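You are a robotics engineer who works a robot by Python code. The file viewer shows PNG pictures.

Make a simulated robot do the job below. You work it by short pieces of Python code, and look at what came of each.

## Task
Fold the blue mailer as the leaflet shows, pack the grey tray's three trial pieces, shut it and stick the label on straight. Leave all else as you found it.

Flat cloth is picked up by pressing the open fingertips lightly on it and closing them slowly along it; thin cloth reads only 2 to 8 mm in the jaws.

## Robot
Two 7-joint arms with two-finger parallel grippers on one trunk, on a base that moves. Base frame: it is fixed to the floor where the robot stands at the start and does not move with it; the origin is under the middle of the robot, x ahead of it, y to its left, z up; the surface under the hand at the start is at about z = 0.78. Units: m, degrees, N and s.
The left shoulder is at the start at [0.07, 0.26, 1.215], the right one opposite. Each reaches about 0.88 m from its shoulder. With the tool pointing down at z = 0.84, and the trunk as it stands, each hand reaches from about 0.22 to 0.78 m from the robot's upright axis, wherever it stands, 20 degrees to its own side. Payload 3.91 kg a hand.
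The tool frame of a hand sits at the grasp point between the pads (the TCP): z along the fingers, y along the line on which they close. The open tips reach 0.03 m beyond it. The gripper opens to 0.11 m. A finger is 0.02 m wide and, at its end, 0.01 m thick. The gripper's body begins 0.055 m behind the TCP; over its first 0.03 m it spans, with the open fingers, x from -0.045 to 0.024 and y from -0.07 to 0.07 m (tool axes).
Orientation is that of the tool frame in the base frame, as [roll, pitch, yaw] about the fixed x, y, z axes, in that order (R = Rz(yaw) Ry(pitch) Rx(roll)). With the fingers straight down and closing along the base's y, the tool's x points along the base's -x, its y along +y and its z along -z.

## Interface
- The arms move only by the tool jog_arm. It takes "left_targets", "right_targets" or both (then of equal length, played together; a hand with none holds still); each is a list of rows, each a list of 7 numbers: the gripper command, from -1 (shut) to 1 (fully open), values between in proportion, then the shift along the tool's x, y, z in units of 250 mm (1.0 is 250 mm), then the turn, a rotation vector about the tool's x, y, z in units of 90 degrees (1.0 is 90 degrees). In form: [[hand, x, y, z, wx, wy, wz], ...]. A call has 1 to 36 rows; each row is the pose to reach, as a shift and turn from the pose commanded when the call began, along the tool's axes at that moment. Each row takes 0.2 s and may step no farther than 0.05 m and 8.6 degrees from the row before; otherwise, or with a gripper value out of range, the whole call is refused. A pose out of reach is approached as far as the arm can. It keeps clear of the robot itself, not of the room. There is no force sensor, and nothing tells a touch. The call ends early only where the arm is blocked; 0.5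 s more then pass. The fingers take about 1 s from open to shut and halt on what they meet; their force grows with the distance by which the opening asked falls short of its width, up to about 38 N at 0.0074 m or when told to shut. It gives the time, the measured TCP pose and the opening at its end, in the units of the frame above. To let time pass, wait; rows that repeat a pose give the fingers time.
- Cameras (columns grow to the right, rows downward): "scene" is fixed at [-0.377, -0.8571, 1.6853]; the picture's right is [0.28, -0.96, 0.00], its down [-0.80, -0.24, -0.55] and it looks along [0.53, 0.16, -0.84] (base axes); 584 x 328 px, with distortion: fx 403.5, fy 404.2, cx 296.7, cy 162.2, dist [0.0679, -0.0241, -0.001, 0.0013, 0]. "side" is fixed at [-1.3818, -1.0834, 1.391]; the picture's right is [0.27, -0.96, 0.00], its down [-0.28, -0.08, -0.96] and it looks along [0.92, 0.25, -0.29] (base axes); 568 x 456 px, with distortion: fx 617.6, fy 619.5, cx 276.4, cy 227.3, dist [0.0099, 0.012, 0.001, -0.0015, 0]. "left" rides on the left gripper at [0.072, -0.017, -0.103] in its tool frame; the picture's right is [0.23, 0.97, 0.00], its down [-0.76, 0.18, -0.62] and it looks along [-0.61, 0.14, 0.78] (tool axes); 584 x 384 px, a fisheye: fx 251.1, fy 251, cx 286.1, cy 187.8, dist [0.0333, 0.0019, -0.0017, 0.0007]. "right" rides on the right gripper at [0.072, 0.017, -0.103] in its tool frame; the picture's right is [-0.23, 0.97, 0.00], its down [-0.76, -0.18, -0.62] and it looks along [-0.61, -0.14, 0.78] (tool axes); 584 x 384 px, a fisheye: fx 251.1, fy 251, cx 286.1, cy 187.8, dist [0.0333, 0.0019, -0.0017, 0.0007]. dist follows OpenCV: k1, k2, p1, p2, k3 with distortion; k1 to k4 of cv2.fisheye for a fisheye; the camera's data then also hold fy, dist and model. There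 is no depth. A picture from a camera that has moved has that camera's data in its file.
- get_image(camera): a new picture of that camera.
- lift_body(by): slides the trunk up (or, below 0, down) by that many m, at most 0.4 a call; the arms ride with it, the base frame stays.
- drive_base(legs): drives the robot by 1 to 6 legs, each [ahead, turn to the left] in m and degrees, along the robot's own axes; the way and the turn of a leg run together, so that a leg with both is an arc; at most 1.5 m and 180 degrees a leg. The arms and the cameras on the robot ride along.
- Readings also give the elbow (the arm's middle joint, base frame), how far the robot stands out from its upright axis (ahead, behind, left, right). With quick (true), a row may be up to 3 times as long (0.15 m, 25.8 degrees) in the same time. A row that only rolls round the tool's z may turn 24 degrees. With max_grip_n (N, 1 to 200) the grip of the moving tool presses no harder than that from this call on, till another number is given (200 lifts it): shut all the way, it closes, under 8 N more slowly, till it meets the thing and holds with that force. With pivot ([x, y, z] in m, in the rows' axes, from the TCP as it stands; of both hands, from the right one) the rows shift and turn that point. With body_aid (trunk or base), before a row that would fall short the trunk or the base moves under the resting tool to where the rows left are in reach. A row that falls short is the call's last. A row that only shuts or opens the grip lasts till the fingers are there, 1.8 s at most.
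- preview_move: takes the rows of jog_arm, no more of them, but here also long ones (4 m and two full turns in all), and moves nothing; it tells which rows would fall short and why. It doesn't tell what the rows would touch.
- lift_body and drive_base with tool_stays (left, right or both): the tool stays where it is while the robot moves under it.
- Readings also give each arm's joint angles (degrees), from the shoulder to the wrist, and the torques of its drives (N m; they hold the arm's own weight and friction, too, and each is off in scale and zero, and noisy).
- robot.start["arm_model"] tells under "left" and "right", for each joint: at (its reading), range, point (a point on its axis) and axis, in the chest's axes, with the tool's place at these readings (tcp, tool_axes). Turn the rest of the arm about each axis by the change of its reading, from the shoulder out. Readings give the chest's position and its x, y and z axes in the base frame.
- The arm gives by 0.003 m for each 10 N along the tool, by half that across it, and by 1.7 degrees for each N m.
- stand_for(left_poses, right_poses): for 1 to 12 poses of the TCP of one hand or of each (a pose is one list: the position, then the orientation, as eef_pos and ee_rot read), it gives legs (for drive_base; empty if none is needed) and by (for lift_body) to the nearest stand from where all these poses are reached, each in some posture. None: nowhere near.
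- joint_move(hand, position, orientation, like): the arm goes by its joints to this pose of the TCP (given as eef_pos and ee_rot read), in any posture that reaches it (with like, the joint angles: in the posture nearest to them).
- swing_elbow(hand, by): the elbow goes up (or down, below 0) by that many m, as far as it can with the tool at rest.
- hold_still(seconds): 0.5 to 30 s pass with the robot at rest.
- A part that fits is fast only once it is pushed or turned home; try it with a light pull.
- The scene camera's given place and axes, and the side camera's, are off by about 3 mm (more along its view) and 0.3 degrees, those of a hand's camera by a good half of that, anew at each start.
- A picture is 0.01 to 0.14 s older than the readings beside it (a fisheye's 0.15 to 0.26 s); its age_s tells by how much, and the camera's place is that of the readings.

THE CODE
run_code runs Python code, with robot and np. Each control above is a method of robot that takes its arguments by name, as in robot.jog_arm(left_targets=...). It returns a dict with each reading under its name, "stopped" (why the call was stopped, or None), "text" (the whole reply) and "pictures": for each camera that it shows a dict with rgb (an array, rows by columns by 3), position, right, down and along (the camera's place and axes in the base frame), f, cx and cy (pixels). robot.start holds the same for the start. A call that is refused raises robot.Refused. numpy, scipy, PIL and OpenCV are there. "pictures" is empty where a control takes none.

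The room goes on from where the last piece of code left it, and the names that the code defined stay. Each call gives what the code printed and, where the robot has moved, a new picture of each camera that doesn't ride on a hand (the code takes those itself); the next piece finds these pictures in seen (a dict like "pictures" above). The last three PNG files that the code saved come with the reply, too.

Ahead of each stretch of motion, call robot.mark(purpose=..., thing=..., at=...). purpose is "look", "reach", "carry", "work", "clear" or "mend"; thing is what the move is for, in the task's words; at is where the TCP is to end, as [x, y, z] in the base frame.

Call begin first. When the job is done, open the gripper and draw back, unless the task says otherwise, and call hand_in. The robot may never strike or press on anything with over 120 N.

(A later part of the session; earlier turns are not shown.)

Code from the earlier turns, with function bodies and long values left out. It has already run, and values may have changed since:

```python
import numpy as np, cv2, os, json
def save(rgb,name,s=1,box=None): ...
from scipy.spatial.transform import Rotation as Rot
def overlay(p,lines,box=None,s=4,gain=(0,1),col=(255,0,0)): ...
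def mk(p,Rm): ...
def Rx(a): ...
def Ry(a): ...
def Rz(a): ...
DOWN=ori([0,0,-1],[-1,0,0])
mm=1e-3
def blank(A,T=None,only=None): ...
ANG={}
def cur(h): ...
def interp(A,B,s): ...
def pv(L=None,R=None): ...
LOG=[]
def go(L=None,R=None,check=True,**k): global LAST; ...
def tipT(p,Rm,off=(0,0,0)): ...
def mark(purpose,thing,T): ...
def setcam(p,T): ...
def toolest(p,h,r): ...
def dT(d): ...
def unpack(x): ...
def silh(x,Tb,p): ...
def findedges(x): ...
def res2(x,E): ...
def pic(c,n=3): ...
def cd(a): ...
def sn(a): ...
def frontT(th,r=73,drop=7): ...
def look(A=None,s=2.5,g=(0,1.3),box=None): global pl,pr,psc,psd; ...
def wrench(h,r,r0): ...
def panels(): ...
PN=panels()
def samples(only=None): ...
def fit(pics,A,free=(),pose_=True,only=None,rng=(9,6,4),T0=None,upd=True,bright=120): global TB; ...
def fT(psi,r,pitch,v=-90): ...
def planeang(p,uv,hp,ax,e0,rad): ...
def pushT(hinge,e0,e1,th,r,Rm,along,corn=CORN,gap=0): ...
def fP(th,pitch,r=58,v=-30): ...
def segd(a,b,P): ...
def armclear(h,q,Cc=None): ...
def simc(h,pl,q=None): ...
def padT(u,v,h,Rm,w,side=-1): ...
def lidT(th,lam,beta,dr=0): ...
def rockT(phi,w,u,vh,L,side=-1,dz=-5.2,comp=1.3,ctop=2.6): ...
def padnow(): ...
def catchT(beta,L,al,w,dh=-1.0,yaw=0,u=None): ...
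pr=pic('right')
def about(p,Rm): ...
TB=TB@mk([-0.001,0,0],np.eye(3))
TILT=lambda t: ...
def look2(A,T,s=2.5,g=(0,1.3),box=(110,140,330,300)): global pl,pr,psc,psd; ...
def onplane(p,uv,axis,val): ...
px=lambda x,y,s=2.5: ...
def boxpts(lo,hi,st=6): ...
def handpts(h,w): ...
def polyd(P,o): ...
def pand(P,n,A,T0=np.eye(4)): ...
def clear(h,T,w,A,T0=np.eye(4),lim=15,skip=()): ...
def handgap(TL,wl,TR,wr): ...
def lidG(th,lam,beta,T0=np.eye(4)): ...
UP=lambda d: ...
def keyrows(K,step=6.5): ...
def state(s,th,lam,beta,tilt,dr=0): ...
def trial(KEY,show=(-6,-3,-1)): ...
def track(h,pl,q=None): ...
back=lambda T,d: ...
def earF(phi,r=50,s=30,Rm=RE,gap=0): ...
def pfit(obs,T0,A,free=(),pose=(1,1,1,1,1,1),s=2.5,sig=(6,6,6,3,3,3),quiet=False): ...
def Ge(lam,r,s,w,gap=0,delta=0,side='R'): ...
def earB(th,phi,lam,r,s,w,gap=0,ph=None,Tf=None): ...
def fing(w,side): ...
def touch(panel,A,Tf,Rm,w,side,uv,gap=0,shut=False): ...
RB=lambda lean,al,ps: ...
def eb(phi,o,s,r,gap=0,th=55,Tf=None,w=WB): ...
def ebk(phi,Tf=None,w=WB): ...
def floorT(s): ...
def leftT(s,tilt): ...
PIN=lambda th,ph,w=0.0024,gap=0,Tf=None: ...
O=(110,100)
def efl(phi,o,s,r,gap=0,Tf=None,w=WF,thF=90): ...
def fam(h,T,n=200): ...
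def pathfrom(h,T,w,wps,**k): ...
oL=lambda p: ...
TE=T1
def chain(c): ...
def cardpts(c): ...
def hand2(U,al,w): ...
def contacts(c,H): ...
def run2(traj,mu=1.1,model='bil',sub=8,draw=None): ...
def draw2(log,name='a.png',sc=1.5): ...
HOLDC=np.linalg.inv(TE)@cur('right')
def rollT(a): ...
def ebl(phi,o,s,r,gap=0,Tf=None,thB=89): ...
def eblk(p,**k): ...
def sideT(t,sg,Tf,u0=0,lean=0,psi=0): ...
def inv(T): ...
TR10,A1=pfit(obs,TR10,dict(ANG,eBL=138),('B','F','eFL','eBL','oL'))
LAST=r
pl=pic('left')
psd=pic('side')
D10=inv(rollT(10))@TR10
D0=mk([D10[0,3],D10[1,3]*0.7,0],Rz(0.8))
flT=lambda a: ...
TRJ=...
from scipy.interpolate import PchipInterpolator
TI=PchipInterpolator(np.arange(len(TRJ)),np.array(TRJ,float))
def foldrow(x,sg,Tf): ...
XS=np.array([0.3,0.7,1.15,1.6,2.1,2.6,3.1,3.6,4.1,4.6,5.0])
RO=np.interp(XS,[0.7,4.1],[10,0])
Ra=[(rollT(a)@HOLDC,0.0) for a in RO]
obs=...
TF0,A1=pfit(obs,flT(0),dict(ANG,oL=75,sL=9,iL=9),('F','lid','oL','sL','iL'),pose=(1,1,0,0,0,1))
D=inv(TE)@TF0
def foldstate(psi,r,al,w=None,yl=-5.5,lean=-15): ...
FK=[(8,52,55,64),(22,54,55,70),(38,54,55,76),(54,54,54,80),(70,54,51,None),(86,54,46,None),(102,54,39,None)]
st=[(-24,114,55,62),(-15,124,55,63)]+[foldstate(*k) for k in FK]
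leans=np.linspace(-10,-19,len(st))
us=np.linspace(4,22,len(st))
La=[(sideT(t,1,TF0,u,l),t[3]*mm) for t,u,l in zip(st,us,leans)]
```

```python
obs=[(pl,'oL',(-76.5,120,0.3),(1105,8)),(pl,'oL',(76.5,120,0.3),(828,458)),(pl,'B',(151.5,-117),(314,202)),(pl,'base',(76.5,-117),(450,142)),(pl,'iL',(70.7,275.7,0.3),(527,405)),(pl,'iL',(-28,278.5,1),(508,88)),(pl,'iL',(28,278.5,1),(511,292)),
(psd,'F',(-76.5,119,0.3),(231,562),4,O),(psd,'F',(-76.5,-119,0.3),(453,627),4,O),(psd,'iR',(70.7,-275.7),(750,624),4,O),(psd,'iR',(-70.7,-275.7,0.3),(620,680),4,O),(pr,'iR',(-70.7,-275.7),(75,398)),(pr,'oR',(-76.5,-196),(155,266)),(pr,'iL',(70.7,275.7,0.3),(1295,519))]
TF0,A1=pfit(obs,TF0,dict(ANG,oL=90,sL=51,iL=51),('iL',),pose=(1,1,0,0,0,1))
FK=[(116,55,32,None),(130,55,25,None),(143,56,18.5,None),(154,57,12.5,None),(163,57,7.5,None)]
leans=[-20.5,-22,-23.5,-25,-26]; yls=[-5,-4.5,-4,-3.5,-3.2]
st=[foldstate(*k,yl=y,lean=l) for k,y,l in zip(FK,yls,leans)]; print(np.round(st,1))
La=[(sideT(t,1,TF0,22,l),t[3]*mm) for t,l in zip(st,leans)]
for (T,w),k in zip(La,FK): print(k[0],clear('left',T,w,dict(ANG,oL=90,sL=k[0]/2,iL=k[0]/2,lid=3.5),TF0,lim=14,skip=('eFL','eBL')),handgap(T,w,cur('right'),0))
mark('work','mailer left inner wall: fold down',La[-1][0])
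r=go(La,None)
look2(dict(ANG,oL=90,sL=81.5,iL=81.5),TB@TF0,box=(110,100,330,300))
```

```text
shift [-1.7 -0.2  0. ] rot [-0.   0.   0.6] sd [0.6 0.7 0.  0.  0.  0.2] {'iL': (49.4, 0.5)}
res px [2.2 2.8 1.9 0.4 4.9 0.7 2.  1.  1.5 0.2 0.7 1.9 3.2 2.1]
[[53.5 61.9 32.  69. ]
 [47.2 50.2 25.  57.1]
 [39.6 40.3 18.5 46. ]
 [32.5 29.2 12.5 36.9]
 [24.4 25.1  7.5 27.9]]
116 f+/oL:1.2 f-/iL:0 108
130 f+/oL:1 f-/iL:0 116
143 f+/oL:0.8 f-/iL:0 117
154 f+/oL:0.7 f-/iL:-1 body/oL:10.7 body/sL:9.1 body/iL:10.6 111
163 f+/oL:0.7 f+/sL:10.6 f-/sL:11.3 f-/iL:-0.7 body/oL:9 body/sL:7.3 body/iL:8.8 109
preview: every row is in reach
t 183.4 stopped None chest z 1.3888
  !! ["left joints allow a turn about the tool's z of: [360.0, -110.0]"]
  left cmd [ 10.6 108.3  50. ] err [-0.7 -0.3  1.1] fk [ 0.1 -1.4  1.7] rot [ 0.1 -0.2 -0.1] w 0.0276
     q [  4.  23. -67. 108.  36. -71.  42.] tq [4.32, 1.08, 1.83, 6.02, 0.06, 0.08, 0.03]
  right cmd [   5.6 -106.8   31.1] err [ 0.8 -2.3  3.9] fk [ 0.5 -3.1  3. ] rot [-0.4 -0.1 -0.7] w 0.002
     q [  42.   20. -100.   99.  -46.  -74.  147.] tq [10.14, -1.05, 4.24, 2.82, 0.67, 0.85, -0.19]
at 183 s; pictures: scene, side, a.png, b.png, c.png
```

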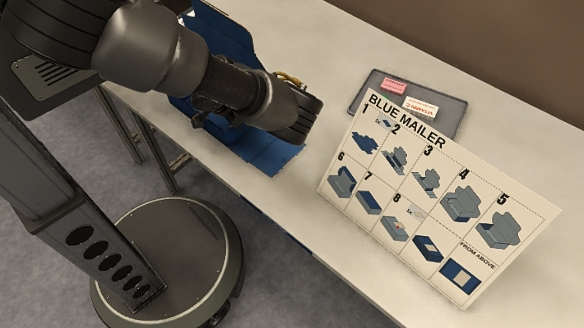

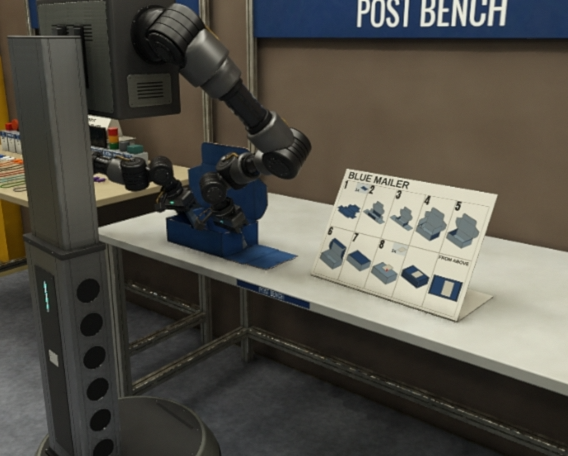

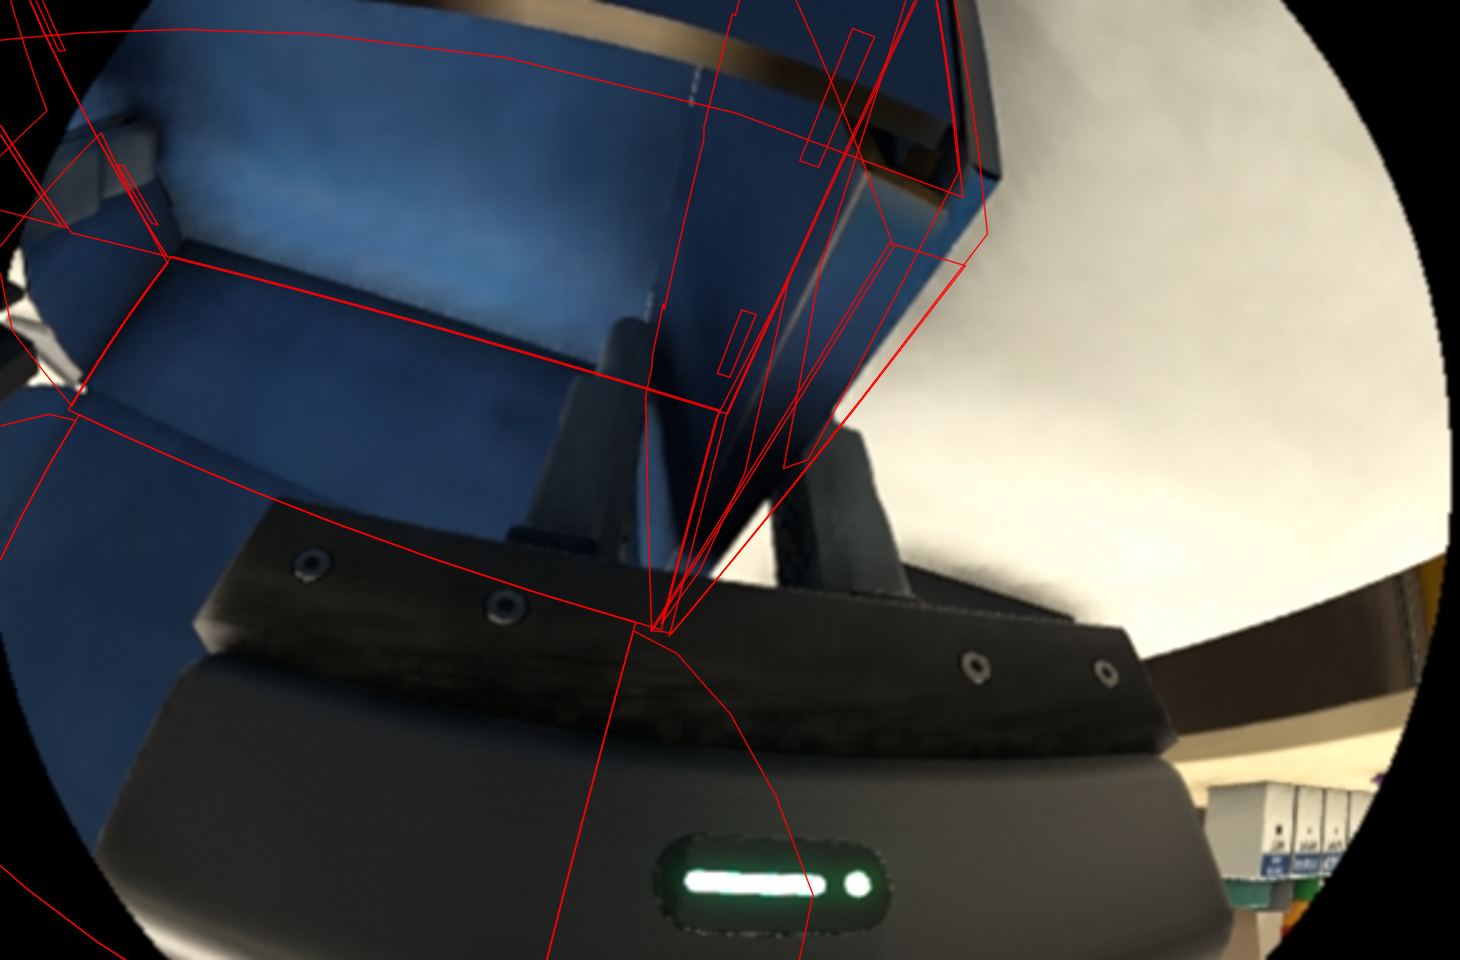

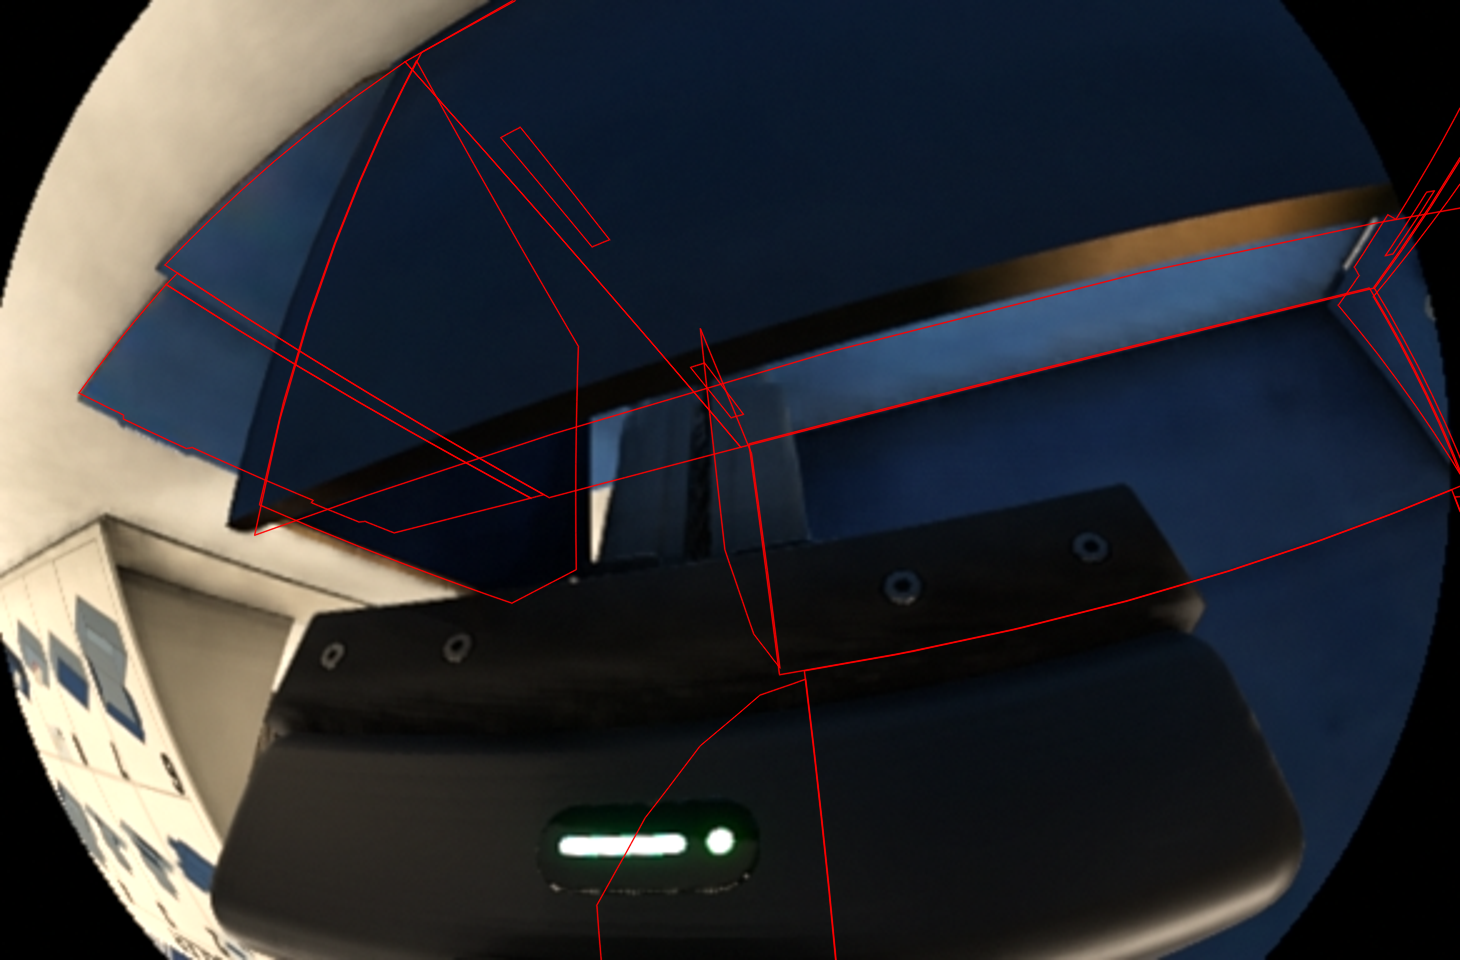

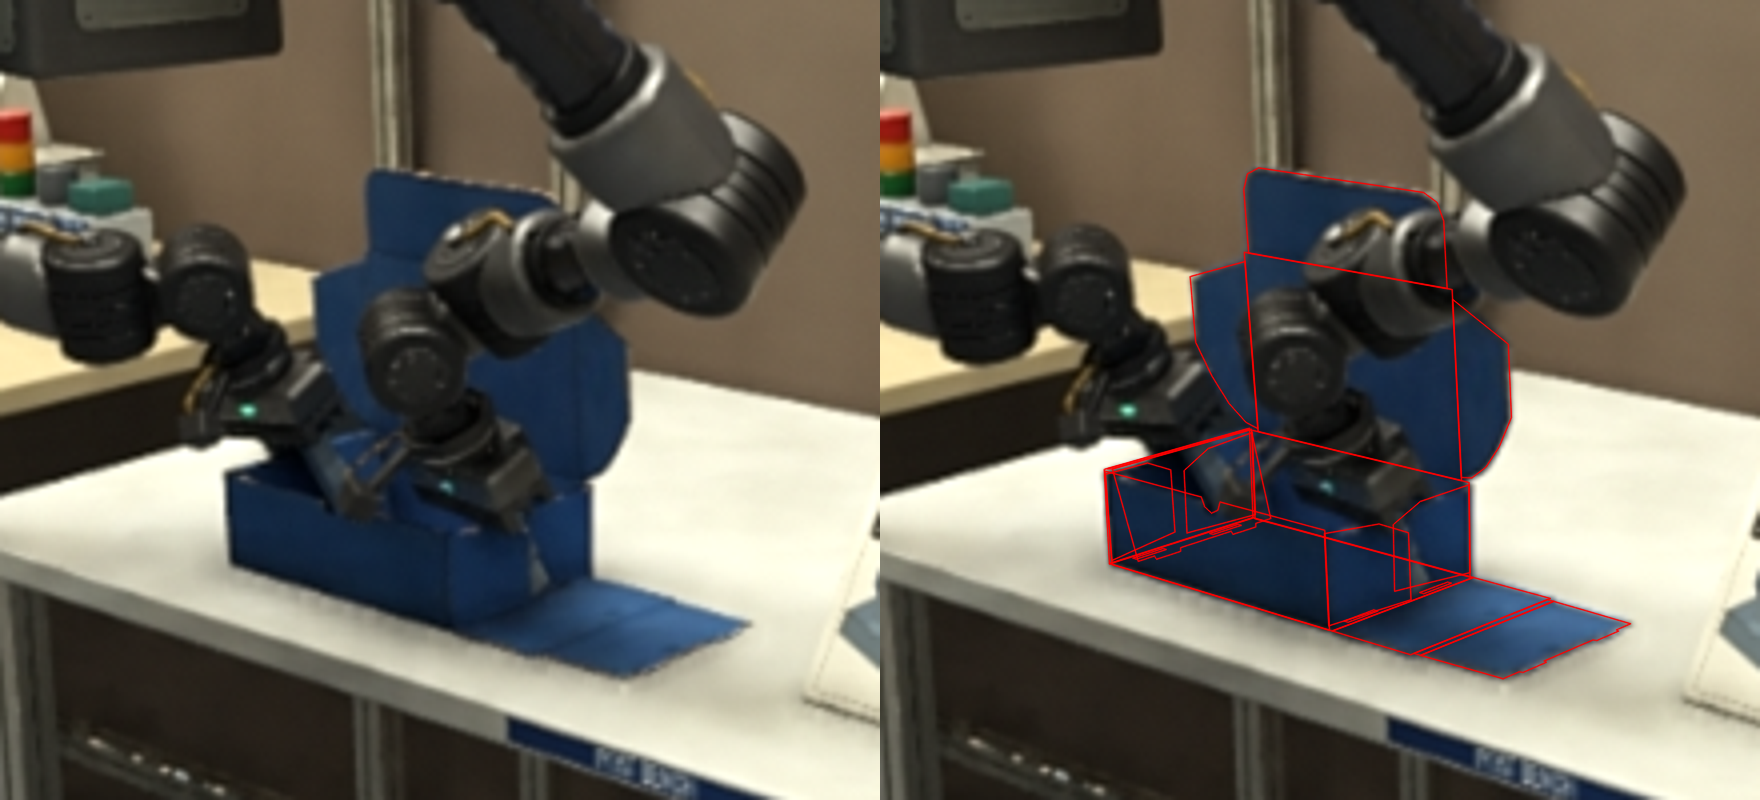

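```python
def sideC(yc,h,al,sg,Tf,u0=22,lean=-27): return Tf@tipT([u0,sg*(120-yc),h],Rx(-sg*al)@Ry(lean)@DOWN)
La=[(sideC(7,22.5,3.5,1,TF0),0.019),(sideC(4,22,0.5,1,TF0),0.012),(sideC(2.6,22,-1,1,TF0),0.006),(sideC(2.4,22,-1,1,TF0),0.003),(sideC(2.4,22,-1,1,TF0),0.003)]
print(clear('left',La[-1][0],.0098,dict(ANG,oL=90,sL=90,iL=90),TF0,lim=14,skip=('eFL','eBL')))
mark('work','mailer left inner wall: press out against the ears',La[-1][0])
r=go(La,None); print(r['text'][:600])
look2(dict(ANG,oL=90,sL=90,iL=90),TB@TF0,box=(110,100,330,300))
save(overlay(pl,[],(200,0,440,260),5,(0,2.2)),'c.png')
```

```text
f+/oL:-0.4 f+/sL:1.5 f+/iL:7 f-/oL:6.7 f-/sL:2.3 f-/iL:-0.7 body/oL:7.8 body/sL:5.9 body/iL:7.7
preview: every row is in reach
t 184.8 stopped None chest z 1.3889
  !! ["left joints allow a turn about the tool's z of: [360.0, -190.0]"]
  left cmd [ 10.2 112.5  48.7] err [-2.3 -0.3  2.3] fk [-2.1  0.6  3. ] rot [-0.4 -0.2  0.2] w 0.0087
     q [ 21.  22. -94. 104.  63. -81.  37.] tq [5.66, 0.97, 2.21, 3.53, -0.52, -0.17, -0.29]
  right cmd [   5.6 -106.8   31.1] err [ 1.2 -2.3  3.5] fk [ 1.  -1.2  4. ] rot [-0.2  0.  -0.2] w 0.0019
     q [  42.   20. -100.   99.  -47.  -74.  147.] tq [10.03, -0.21, 4.06, 3.66, 0.7, 0.44, -0.06]
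time_s: 184.8
left_eef_pos: [0.3542, -0.3185, 0.831]
left_ee_rot: [179.3, 27.2, 155.5]
left_width: 0.0087
left_joint angles: [20.6, 21.6, -94.5, 103.8, 62.6, -81.4, 37.3]
left_joint torques: [5.66, 0.97, 2.21, 3.53, -0.52, -0.17, -0.29]
left_elbow: [0.3512, -0.0193, 1.0492]
right_eef_pos: [0.2622, -0.5198, 0.8146]
right_ee_rot: [-179.8, 27.0, 146.7]
right_width: 0.0019
right_joint angles: [41.7, 19.9, -99.6, 99.1, -46.7, -73.8, 147.2]
right_joint torques: [10.03, -0.21, 4.06, 3.66, 0.7, 0.44, -0.06]
right_elbow: [0.0806, -0.7095, 1.1125]
left joints allow a turn about the tool's z of: [360.0,
at 185 s; pictures: scene, side, a.png, b.png, c.png
```

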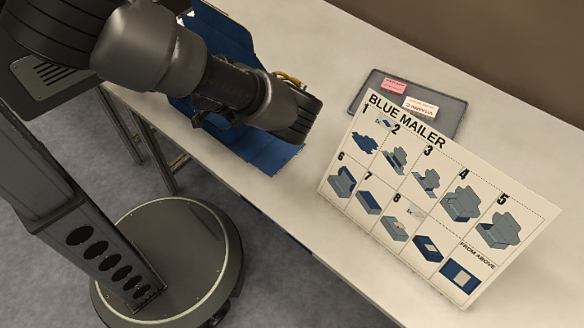

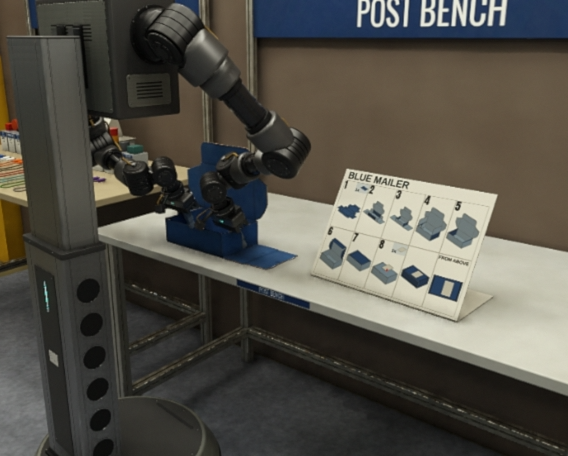

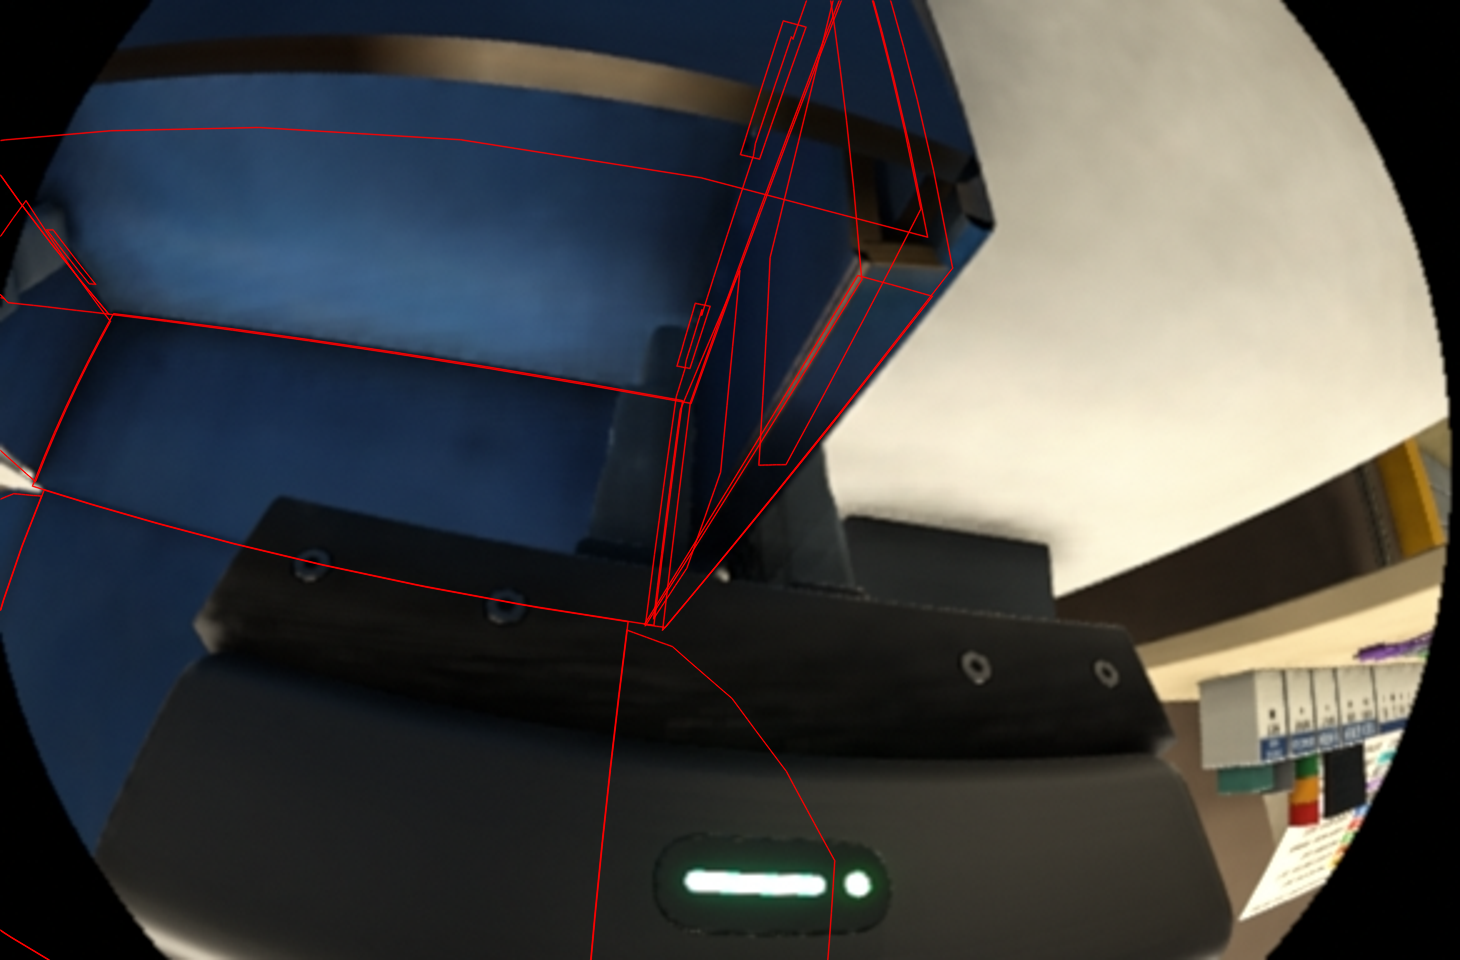

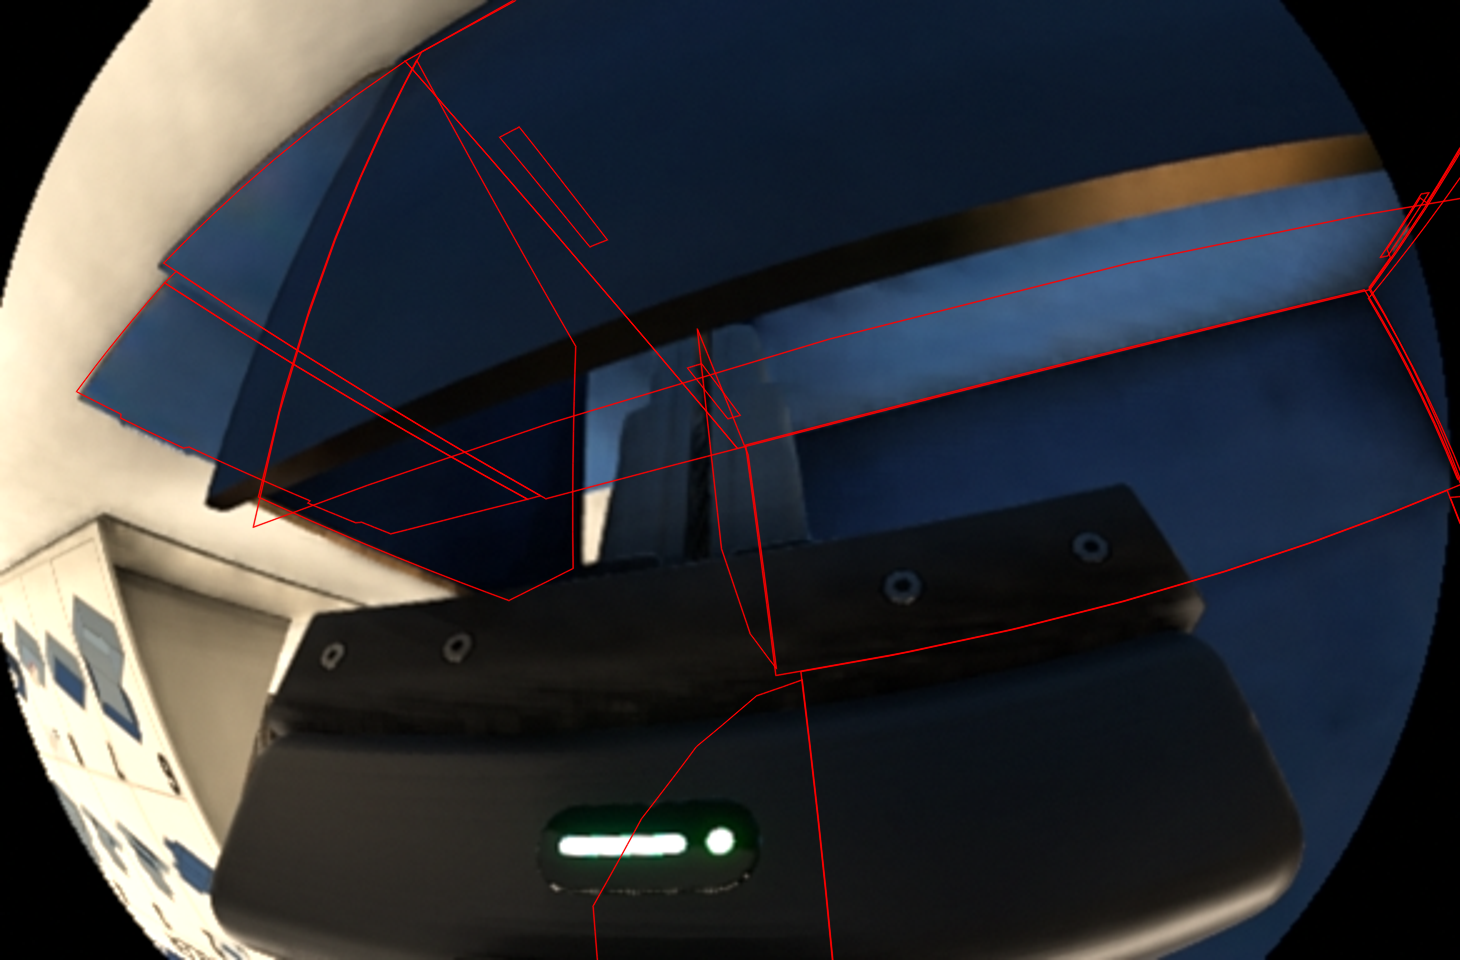

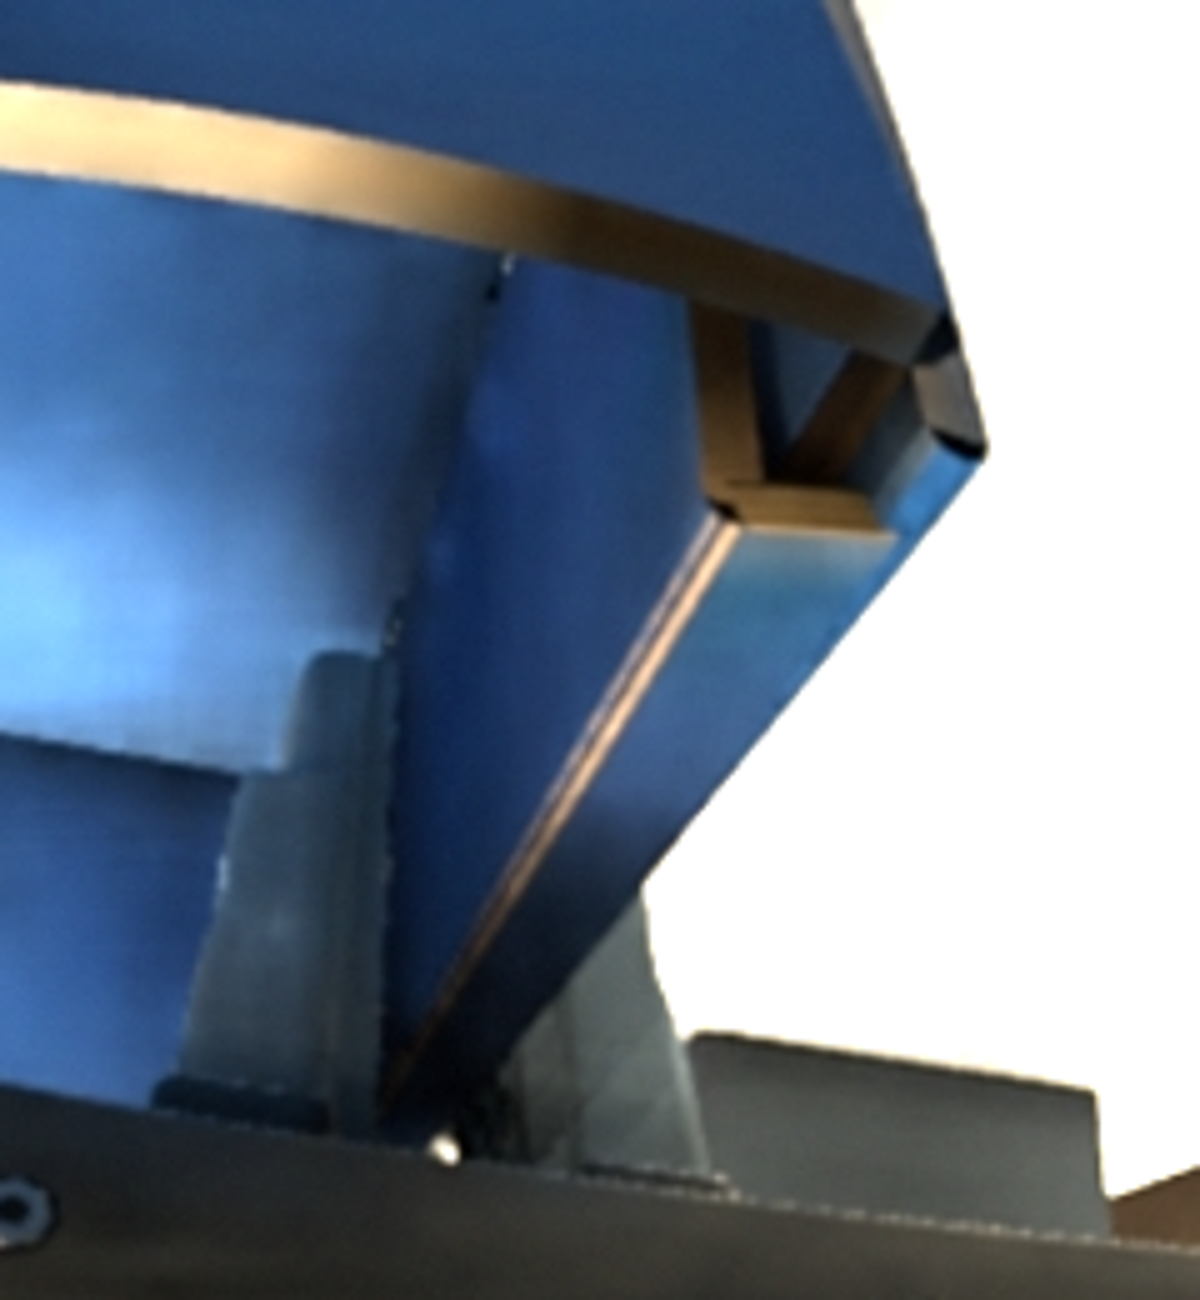

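```python
import inspect
print(LAST['text'])
print(ANG)
print(TF0.round(4))
A=dict(ANG)
look2(A,TB@TF0,box=(110,100,330,300))
save(overlay(pl,[],None,2.5),'a.png')
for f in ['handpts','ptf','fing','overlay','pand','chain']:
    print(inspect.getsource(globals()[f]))
print(PN)
```

```text
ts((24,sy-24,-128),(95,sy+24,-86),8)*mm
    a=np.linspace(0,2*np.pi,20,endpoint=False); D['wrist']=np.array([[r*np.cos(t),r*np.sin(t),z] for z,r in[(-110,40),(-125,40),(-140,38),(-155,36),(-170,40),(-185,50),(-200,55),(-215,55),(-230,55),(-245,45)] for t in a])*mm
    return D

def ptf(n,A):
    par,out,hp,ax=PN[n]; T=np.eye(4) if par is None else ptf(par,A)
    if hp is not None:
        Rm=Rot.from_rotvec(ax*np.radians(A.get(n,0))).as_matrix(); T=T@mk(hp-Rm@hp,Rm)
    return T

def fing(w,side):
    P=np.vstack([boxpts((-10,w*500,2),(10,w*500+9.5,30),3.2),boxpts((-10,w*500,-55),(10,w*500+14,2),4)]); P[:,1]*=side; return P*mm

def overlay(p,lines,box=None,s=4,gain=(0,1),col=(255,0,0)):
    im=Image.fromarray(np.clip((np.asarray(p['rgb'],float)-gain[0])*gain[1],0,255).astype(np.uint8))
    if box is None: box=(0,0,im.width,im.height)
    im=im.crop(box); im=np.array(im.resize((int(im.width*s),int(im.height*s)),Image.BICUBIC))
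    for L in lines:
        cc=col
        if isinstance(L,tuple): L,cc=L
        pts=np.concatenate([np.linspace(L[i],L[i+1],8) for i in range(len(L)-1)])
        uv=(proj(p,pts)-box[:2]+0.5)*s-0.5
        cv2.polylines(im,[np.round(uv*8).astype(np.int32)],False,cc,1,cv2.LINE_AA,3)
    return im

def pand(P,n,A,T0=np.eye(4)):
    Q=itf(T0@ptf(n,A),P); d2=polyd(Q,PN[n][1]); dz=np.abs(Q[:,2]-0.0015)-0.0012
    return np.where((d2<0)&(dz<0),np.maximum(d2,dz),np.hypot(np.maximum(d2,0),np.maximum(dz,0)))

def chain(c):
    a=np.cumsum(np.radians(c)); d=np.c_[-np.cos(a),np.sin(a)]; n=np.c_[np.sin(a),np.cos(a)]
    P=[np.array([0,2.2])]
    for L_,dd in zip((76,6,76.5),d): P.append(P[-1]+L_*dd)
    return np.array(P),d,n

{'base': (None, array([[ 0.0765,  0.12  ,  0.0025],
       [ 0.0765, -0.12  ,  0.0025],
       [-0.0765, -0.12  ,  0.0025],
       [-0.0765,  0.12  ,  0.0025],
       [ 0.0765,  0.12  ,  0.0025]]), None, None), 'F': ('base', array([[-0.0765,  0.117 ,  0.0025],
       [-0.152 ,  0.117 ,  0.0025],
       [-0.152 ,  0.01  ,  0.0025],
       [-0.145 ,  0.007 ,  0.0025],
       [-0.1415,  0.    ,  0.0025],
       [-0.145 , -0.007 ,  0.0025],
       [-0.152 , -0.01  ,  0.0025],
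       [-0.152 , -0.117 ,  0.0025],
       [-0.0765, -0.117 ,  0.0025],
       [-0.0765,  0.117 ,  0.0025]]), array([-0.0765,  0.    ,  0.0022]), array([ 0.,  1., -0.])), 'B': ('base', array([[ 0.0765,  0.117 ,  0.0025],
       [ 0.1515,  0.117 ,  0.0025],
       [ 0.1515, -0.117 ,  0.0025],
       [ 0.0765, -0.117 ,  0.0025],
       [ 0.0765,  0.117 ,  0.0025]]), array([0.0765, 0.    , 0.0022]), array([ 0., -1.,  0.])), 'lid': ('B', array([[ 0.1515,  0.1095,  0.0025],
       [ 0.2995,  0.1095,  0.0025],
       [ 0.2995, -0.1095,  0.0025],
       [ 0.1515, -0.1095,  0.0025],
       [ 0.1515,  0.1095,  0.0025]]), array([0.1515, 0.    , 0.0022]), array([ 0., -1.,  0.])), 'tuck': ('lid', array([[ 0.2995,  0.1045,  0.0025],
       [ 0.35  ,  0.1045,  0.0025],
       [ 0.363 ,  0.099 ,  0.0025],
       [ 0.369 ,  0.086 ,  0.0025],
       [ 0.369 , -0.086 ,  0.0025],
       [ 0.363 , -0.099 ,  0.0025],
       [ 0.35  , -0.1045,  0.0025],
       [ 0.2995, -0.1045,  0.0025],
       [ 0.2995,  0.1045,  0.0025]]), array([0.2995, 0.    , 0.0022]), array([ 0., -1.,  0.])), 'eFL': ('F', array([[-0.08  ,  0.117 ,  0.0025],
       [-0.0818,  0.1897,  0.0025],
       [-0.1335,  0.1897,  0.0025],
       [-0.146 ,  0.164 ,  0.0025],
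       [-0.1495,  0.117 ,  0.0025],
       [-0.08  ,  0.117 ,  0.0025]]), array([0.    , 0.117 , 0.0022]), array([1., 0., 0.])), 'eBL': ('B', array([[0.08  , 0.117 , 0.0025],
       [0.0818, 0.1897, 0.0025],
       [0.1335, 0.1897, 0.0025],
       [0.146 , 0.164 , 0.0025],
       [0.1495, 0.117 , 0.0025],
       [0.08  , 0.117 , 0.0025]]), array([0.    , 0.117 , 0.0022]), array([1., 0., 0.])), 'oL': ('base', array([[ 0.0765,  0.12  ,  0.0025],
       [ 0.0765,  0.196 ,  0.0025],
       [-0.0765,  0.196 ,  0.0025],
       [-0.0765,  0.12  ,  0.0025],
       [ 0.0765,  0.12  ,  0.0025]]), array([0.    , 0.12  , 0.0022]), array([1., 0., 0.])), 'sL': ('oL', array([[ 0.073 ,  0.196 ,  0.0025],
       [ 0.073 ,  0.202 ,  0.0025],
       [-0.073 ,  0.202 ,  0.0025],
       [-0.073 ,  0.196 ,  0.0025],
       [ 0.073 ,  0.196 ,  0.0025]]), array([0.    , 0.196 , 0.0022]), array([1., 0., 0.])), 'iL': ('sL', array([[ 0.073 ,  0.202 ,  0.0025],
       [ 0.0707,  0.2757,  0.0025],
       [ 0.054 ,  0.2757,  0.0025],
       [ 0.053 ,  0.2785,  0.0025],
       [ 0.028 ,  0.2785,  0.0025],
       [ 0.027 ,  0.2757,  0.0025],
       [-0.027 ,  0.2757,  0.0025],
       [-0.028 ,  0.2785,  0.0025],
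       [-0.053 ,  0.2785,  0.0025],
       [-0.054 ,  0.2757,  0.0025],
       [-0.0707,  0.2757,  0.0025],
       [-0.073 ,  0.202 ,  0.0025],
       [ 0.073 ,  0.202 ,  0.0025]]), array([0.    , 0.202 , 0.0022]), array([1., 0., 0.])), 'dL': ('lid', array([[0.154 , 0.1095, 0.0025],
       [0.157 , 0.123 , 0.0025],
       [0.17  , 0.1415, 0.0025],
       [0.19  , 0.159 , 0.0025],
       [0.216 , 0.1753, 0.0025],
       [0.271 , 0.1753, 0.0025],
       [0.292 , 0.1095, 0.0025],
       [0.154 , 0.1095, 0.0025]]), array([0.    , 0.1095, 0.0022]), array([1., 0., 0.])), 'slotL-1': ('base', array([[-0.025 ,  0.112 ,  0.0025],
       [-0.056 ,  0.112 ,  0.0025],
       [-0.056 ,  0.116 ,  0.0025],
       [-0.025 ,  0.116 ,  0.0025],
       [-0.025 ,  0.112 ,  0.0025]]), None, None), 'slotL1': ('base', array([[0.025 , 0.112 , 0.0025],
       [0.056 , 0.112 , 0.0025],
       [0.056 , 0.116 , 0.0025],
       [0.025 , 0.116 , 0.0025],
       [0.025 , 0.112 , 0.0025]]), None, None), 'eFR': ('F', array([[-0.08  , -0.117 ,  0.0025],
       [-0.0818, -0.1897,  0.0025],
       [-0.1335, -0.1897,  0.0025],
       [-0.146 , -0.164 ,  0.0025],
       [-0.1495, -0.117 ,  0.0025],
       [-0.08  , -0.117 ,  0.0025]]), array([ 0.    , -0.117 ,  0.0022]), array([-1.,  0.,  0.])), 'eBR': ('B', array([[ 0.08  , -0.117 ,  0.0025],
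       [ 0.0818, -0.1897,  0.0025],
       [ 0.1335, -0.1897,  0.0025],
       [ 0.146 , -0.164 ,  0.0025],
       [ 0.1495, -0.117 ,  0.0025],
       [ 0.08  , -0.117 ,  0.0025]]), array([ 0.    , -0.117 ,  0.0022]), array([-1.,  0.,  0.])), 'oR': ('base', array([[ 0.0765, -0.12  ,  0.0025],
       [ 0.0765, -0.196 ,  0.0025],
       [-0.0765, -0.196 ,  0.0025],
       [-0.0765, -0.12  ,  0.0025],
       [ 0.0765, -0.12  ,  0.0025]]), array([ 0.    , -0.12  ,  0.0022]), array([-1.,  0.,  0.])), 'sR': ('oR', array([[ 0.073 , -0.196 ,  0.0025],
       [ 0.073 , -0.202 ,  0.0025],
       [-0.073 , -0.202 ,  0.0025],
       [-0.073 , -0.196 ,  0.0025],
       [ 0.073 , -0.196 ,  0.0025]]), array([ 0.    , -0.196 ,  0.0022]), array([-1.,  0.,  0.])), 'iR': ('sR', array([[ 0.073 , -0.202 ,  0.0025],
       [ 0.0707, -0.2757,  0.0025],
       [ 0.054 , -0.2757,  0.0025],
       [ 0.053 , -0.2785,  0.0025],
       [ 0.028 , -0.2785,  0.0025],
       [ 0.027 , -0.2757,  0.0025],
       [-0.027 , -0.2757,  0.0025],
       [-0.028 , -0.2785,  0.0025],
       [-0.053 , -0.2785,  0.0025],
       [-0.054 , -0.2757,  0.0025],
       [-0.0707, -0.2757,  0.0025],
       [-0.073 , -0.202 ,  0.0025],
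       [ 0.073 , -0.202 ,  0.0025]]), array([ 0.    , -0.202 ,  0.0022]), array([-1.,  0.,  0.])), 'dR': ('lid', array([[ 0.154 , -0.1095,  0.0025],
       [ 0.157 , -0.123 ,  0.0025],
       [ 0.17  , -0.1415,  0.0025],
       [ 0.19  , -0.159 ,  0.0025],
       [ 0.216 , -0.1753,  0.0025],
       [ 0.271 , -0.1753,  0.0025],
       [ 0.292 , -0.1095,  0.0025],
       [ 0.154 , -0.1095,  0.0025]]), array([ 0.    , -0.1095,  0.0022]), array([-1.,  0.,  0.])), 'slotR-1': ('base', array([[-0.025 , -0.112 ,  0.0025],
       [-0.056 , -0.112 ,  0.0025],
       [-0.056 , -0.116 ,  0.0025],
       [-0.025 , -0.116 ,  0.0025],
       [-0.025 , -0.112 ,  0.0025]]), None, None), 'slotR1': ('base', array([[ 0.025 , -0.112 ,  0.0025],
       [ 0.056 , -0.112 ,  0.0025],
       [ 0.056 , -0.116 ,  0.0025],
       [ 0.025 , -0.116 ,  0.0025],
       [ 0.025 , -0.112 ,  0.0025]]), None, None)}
at 185 s; pictures: b.png, c.png, a.png
```

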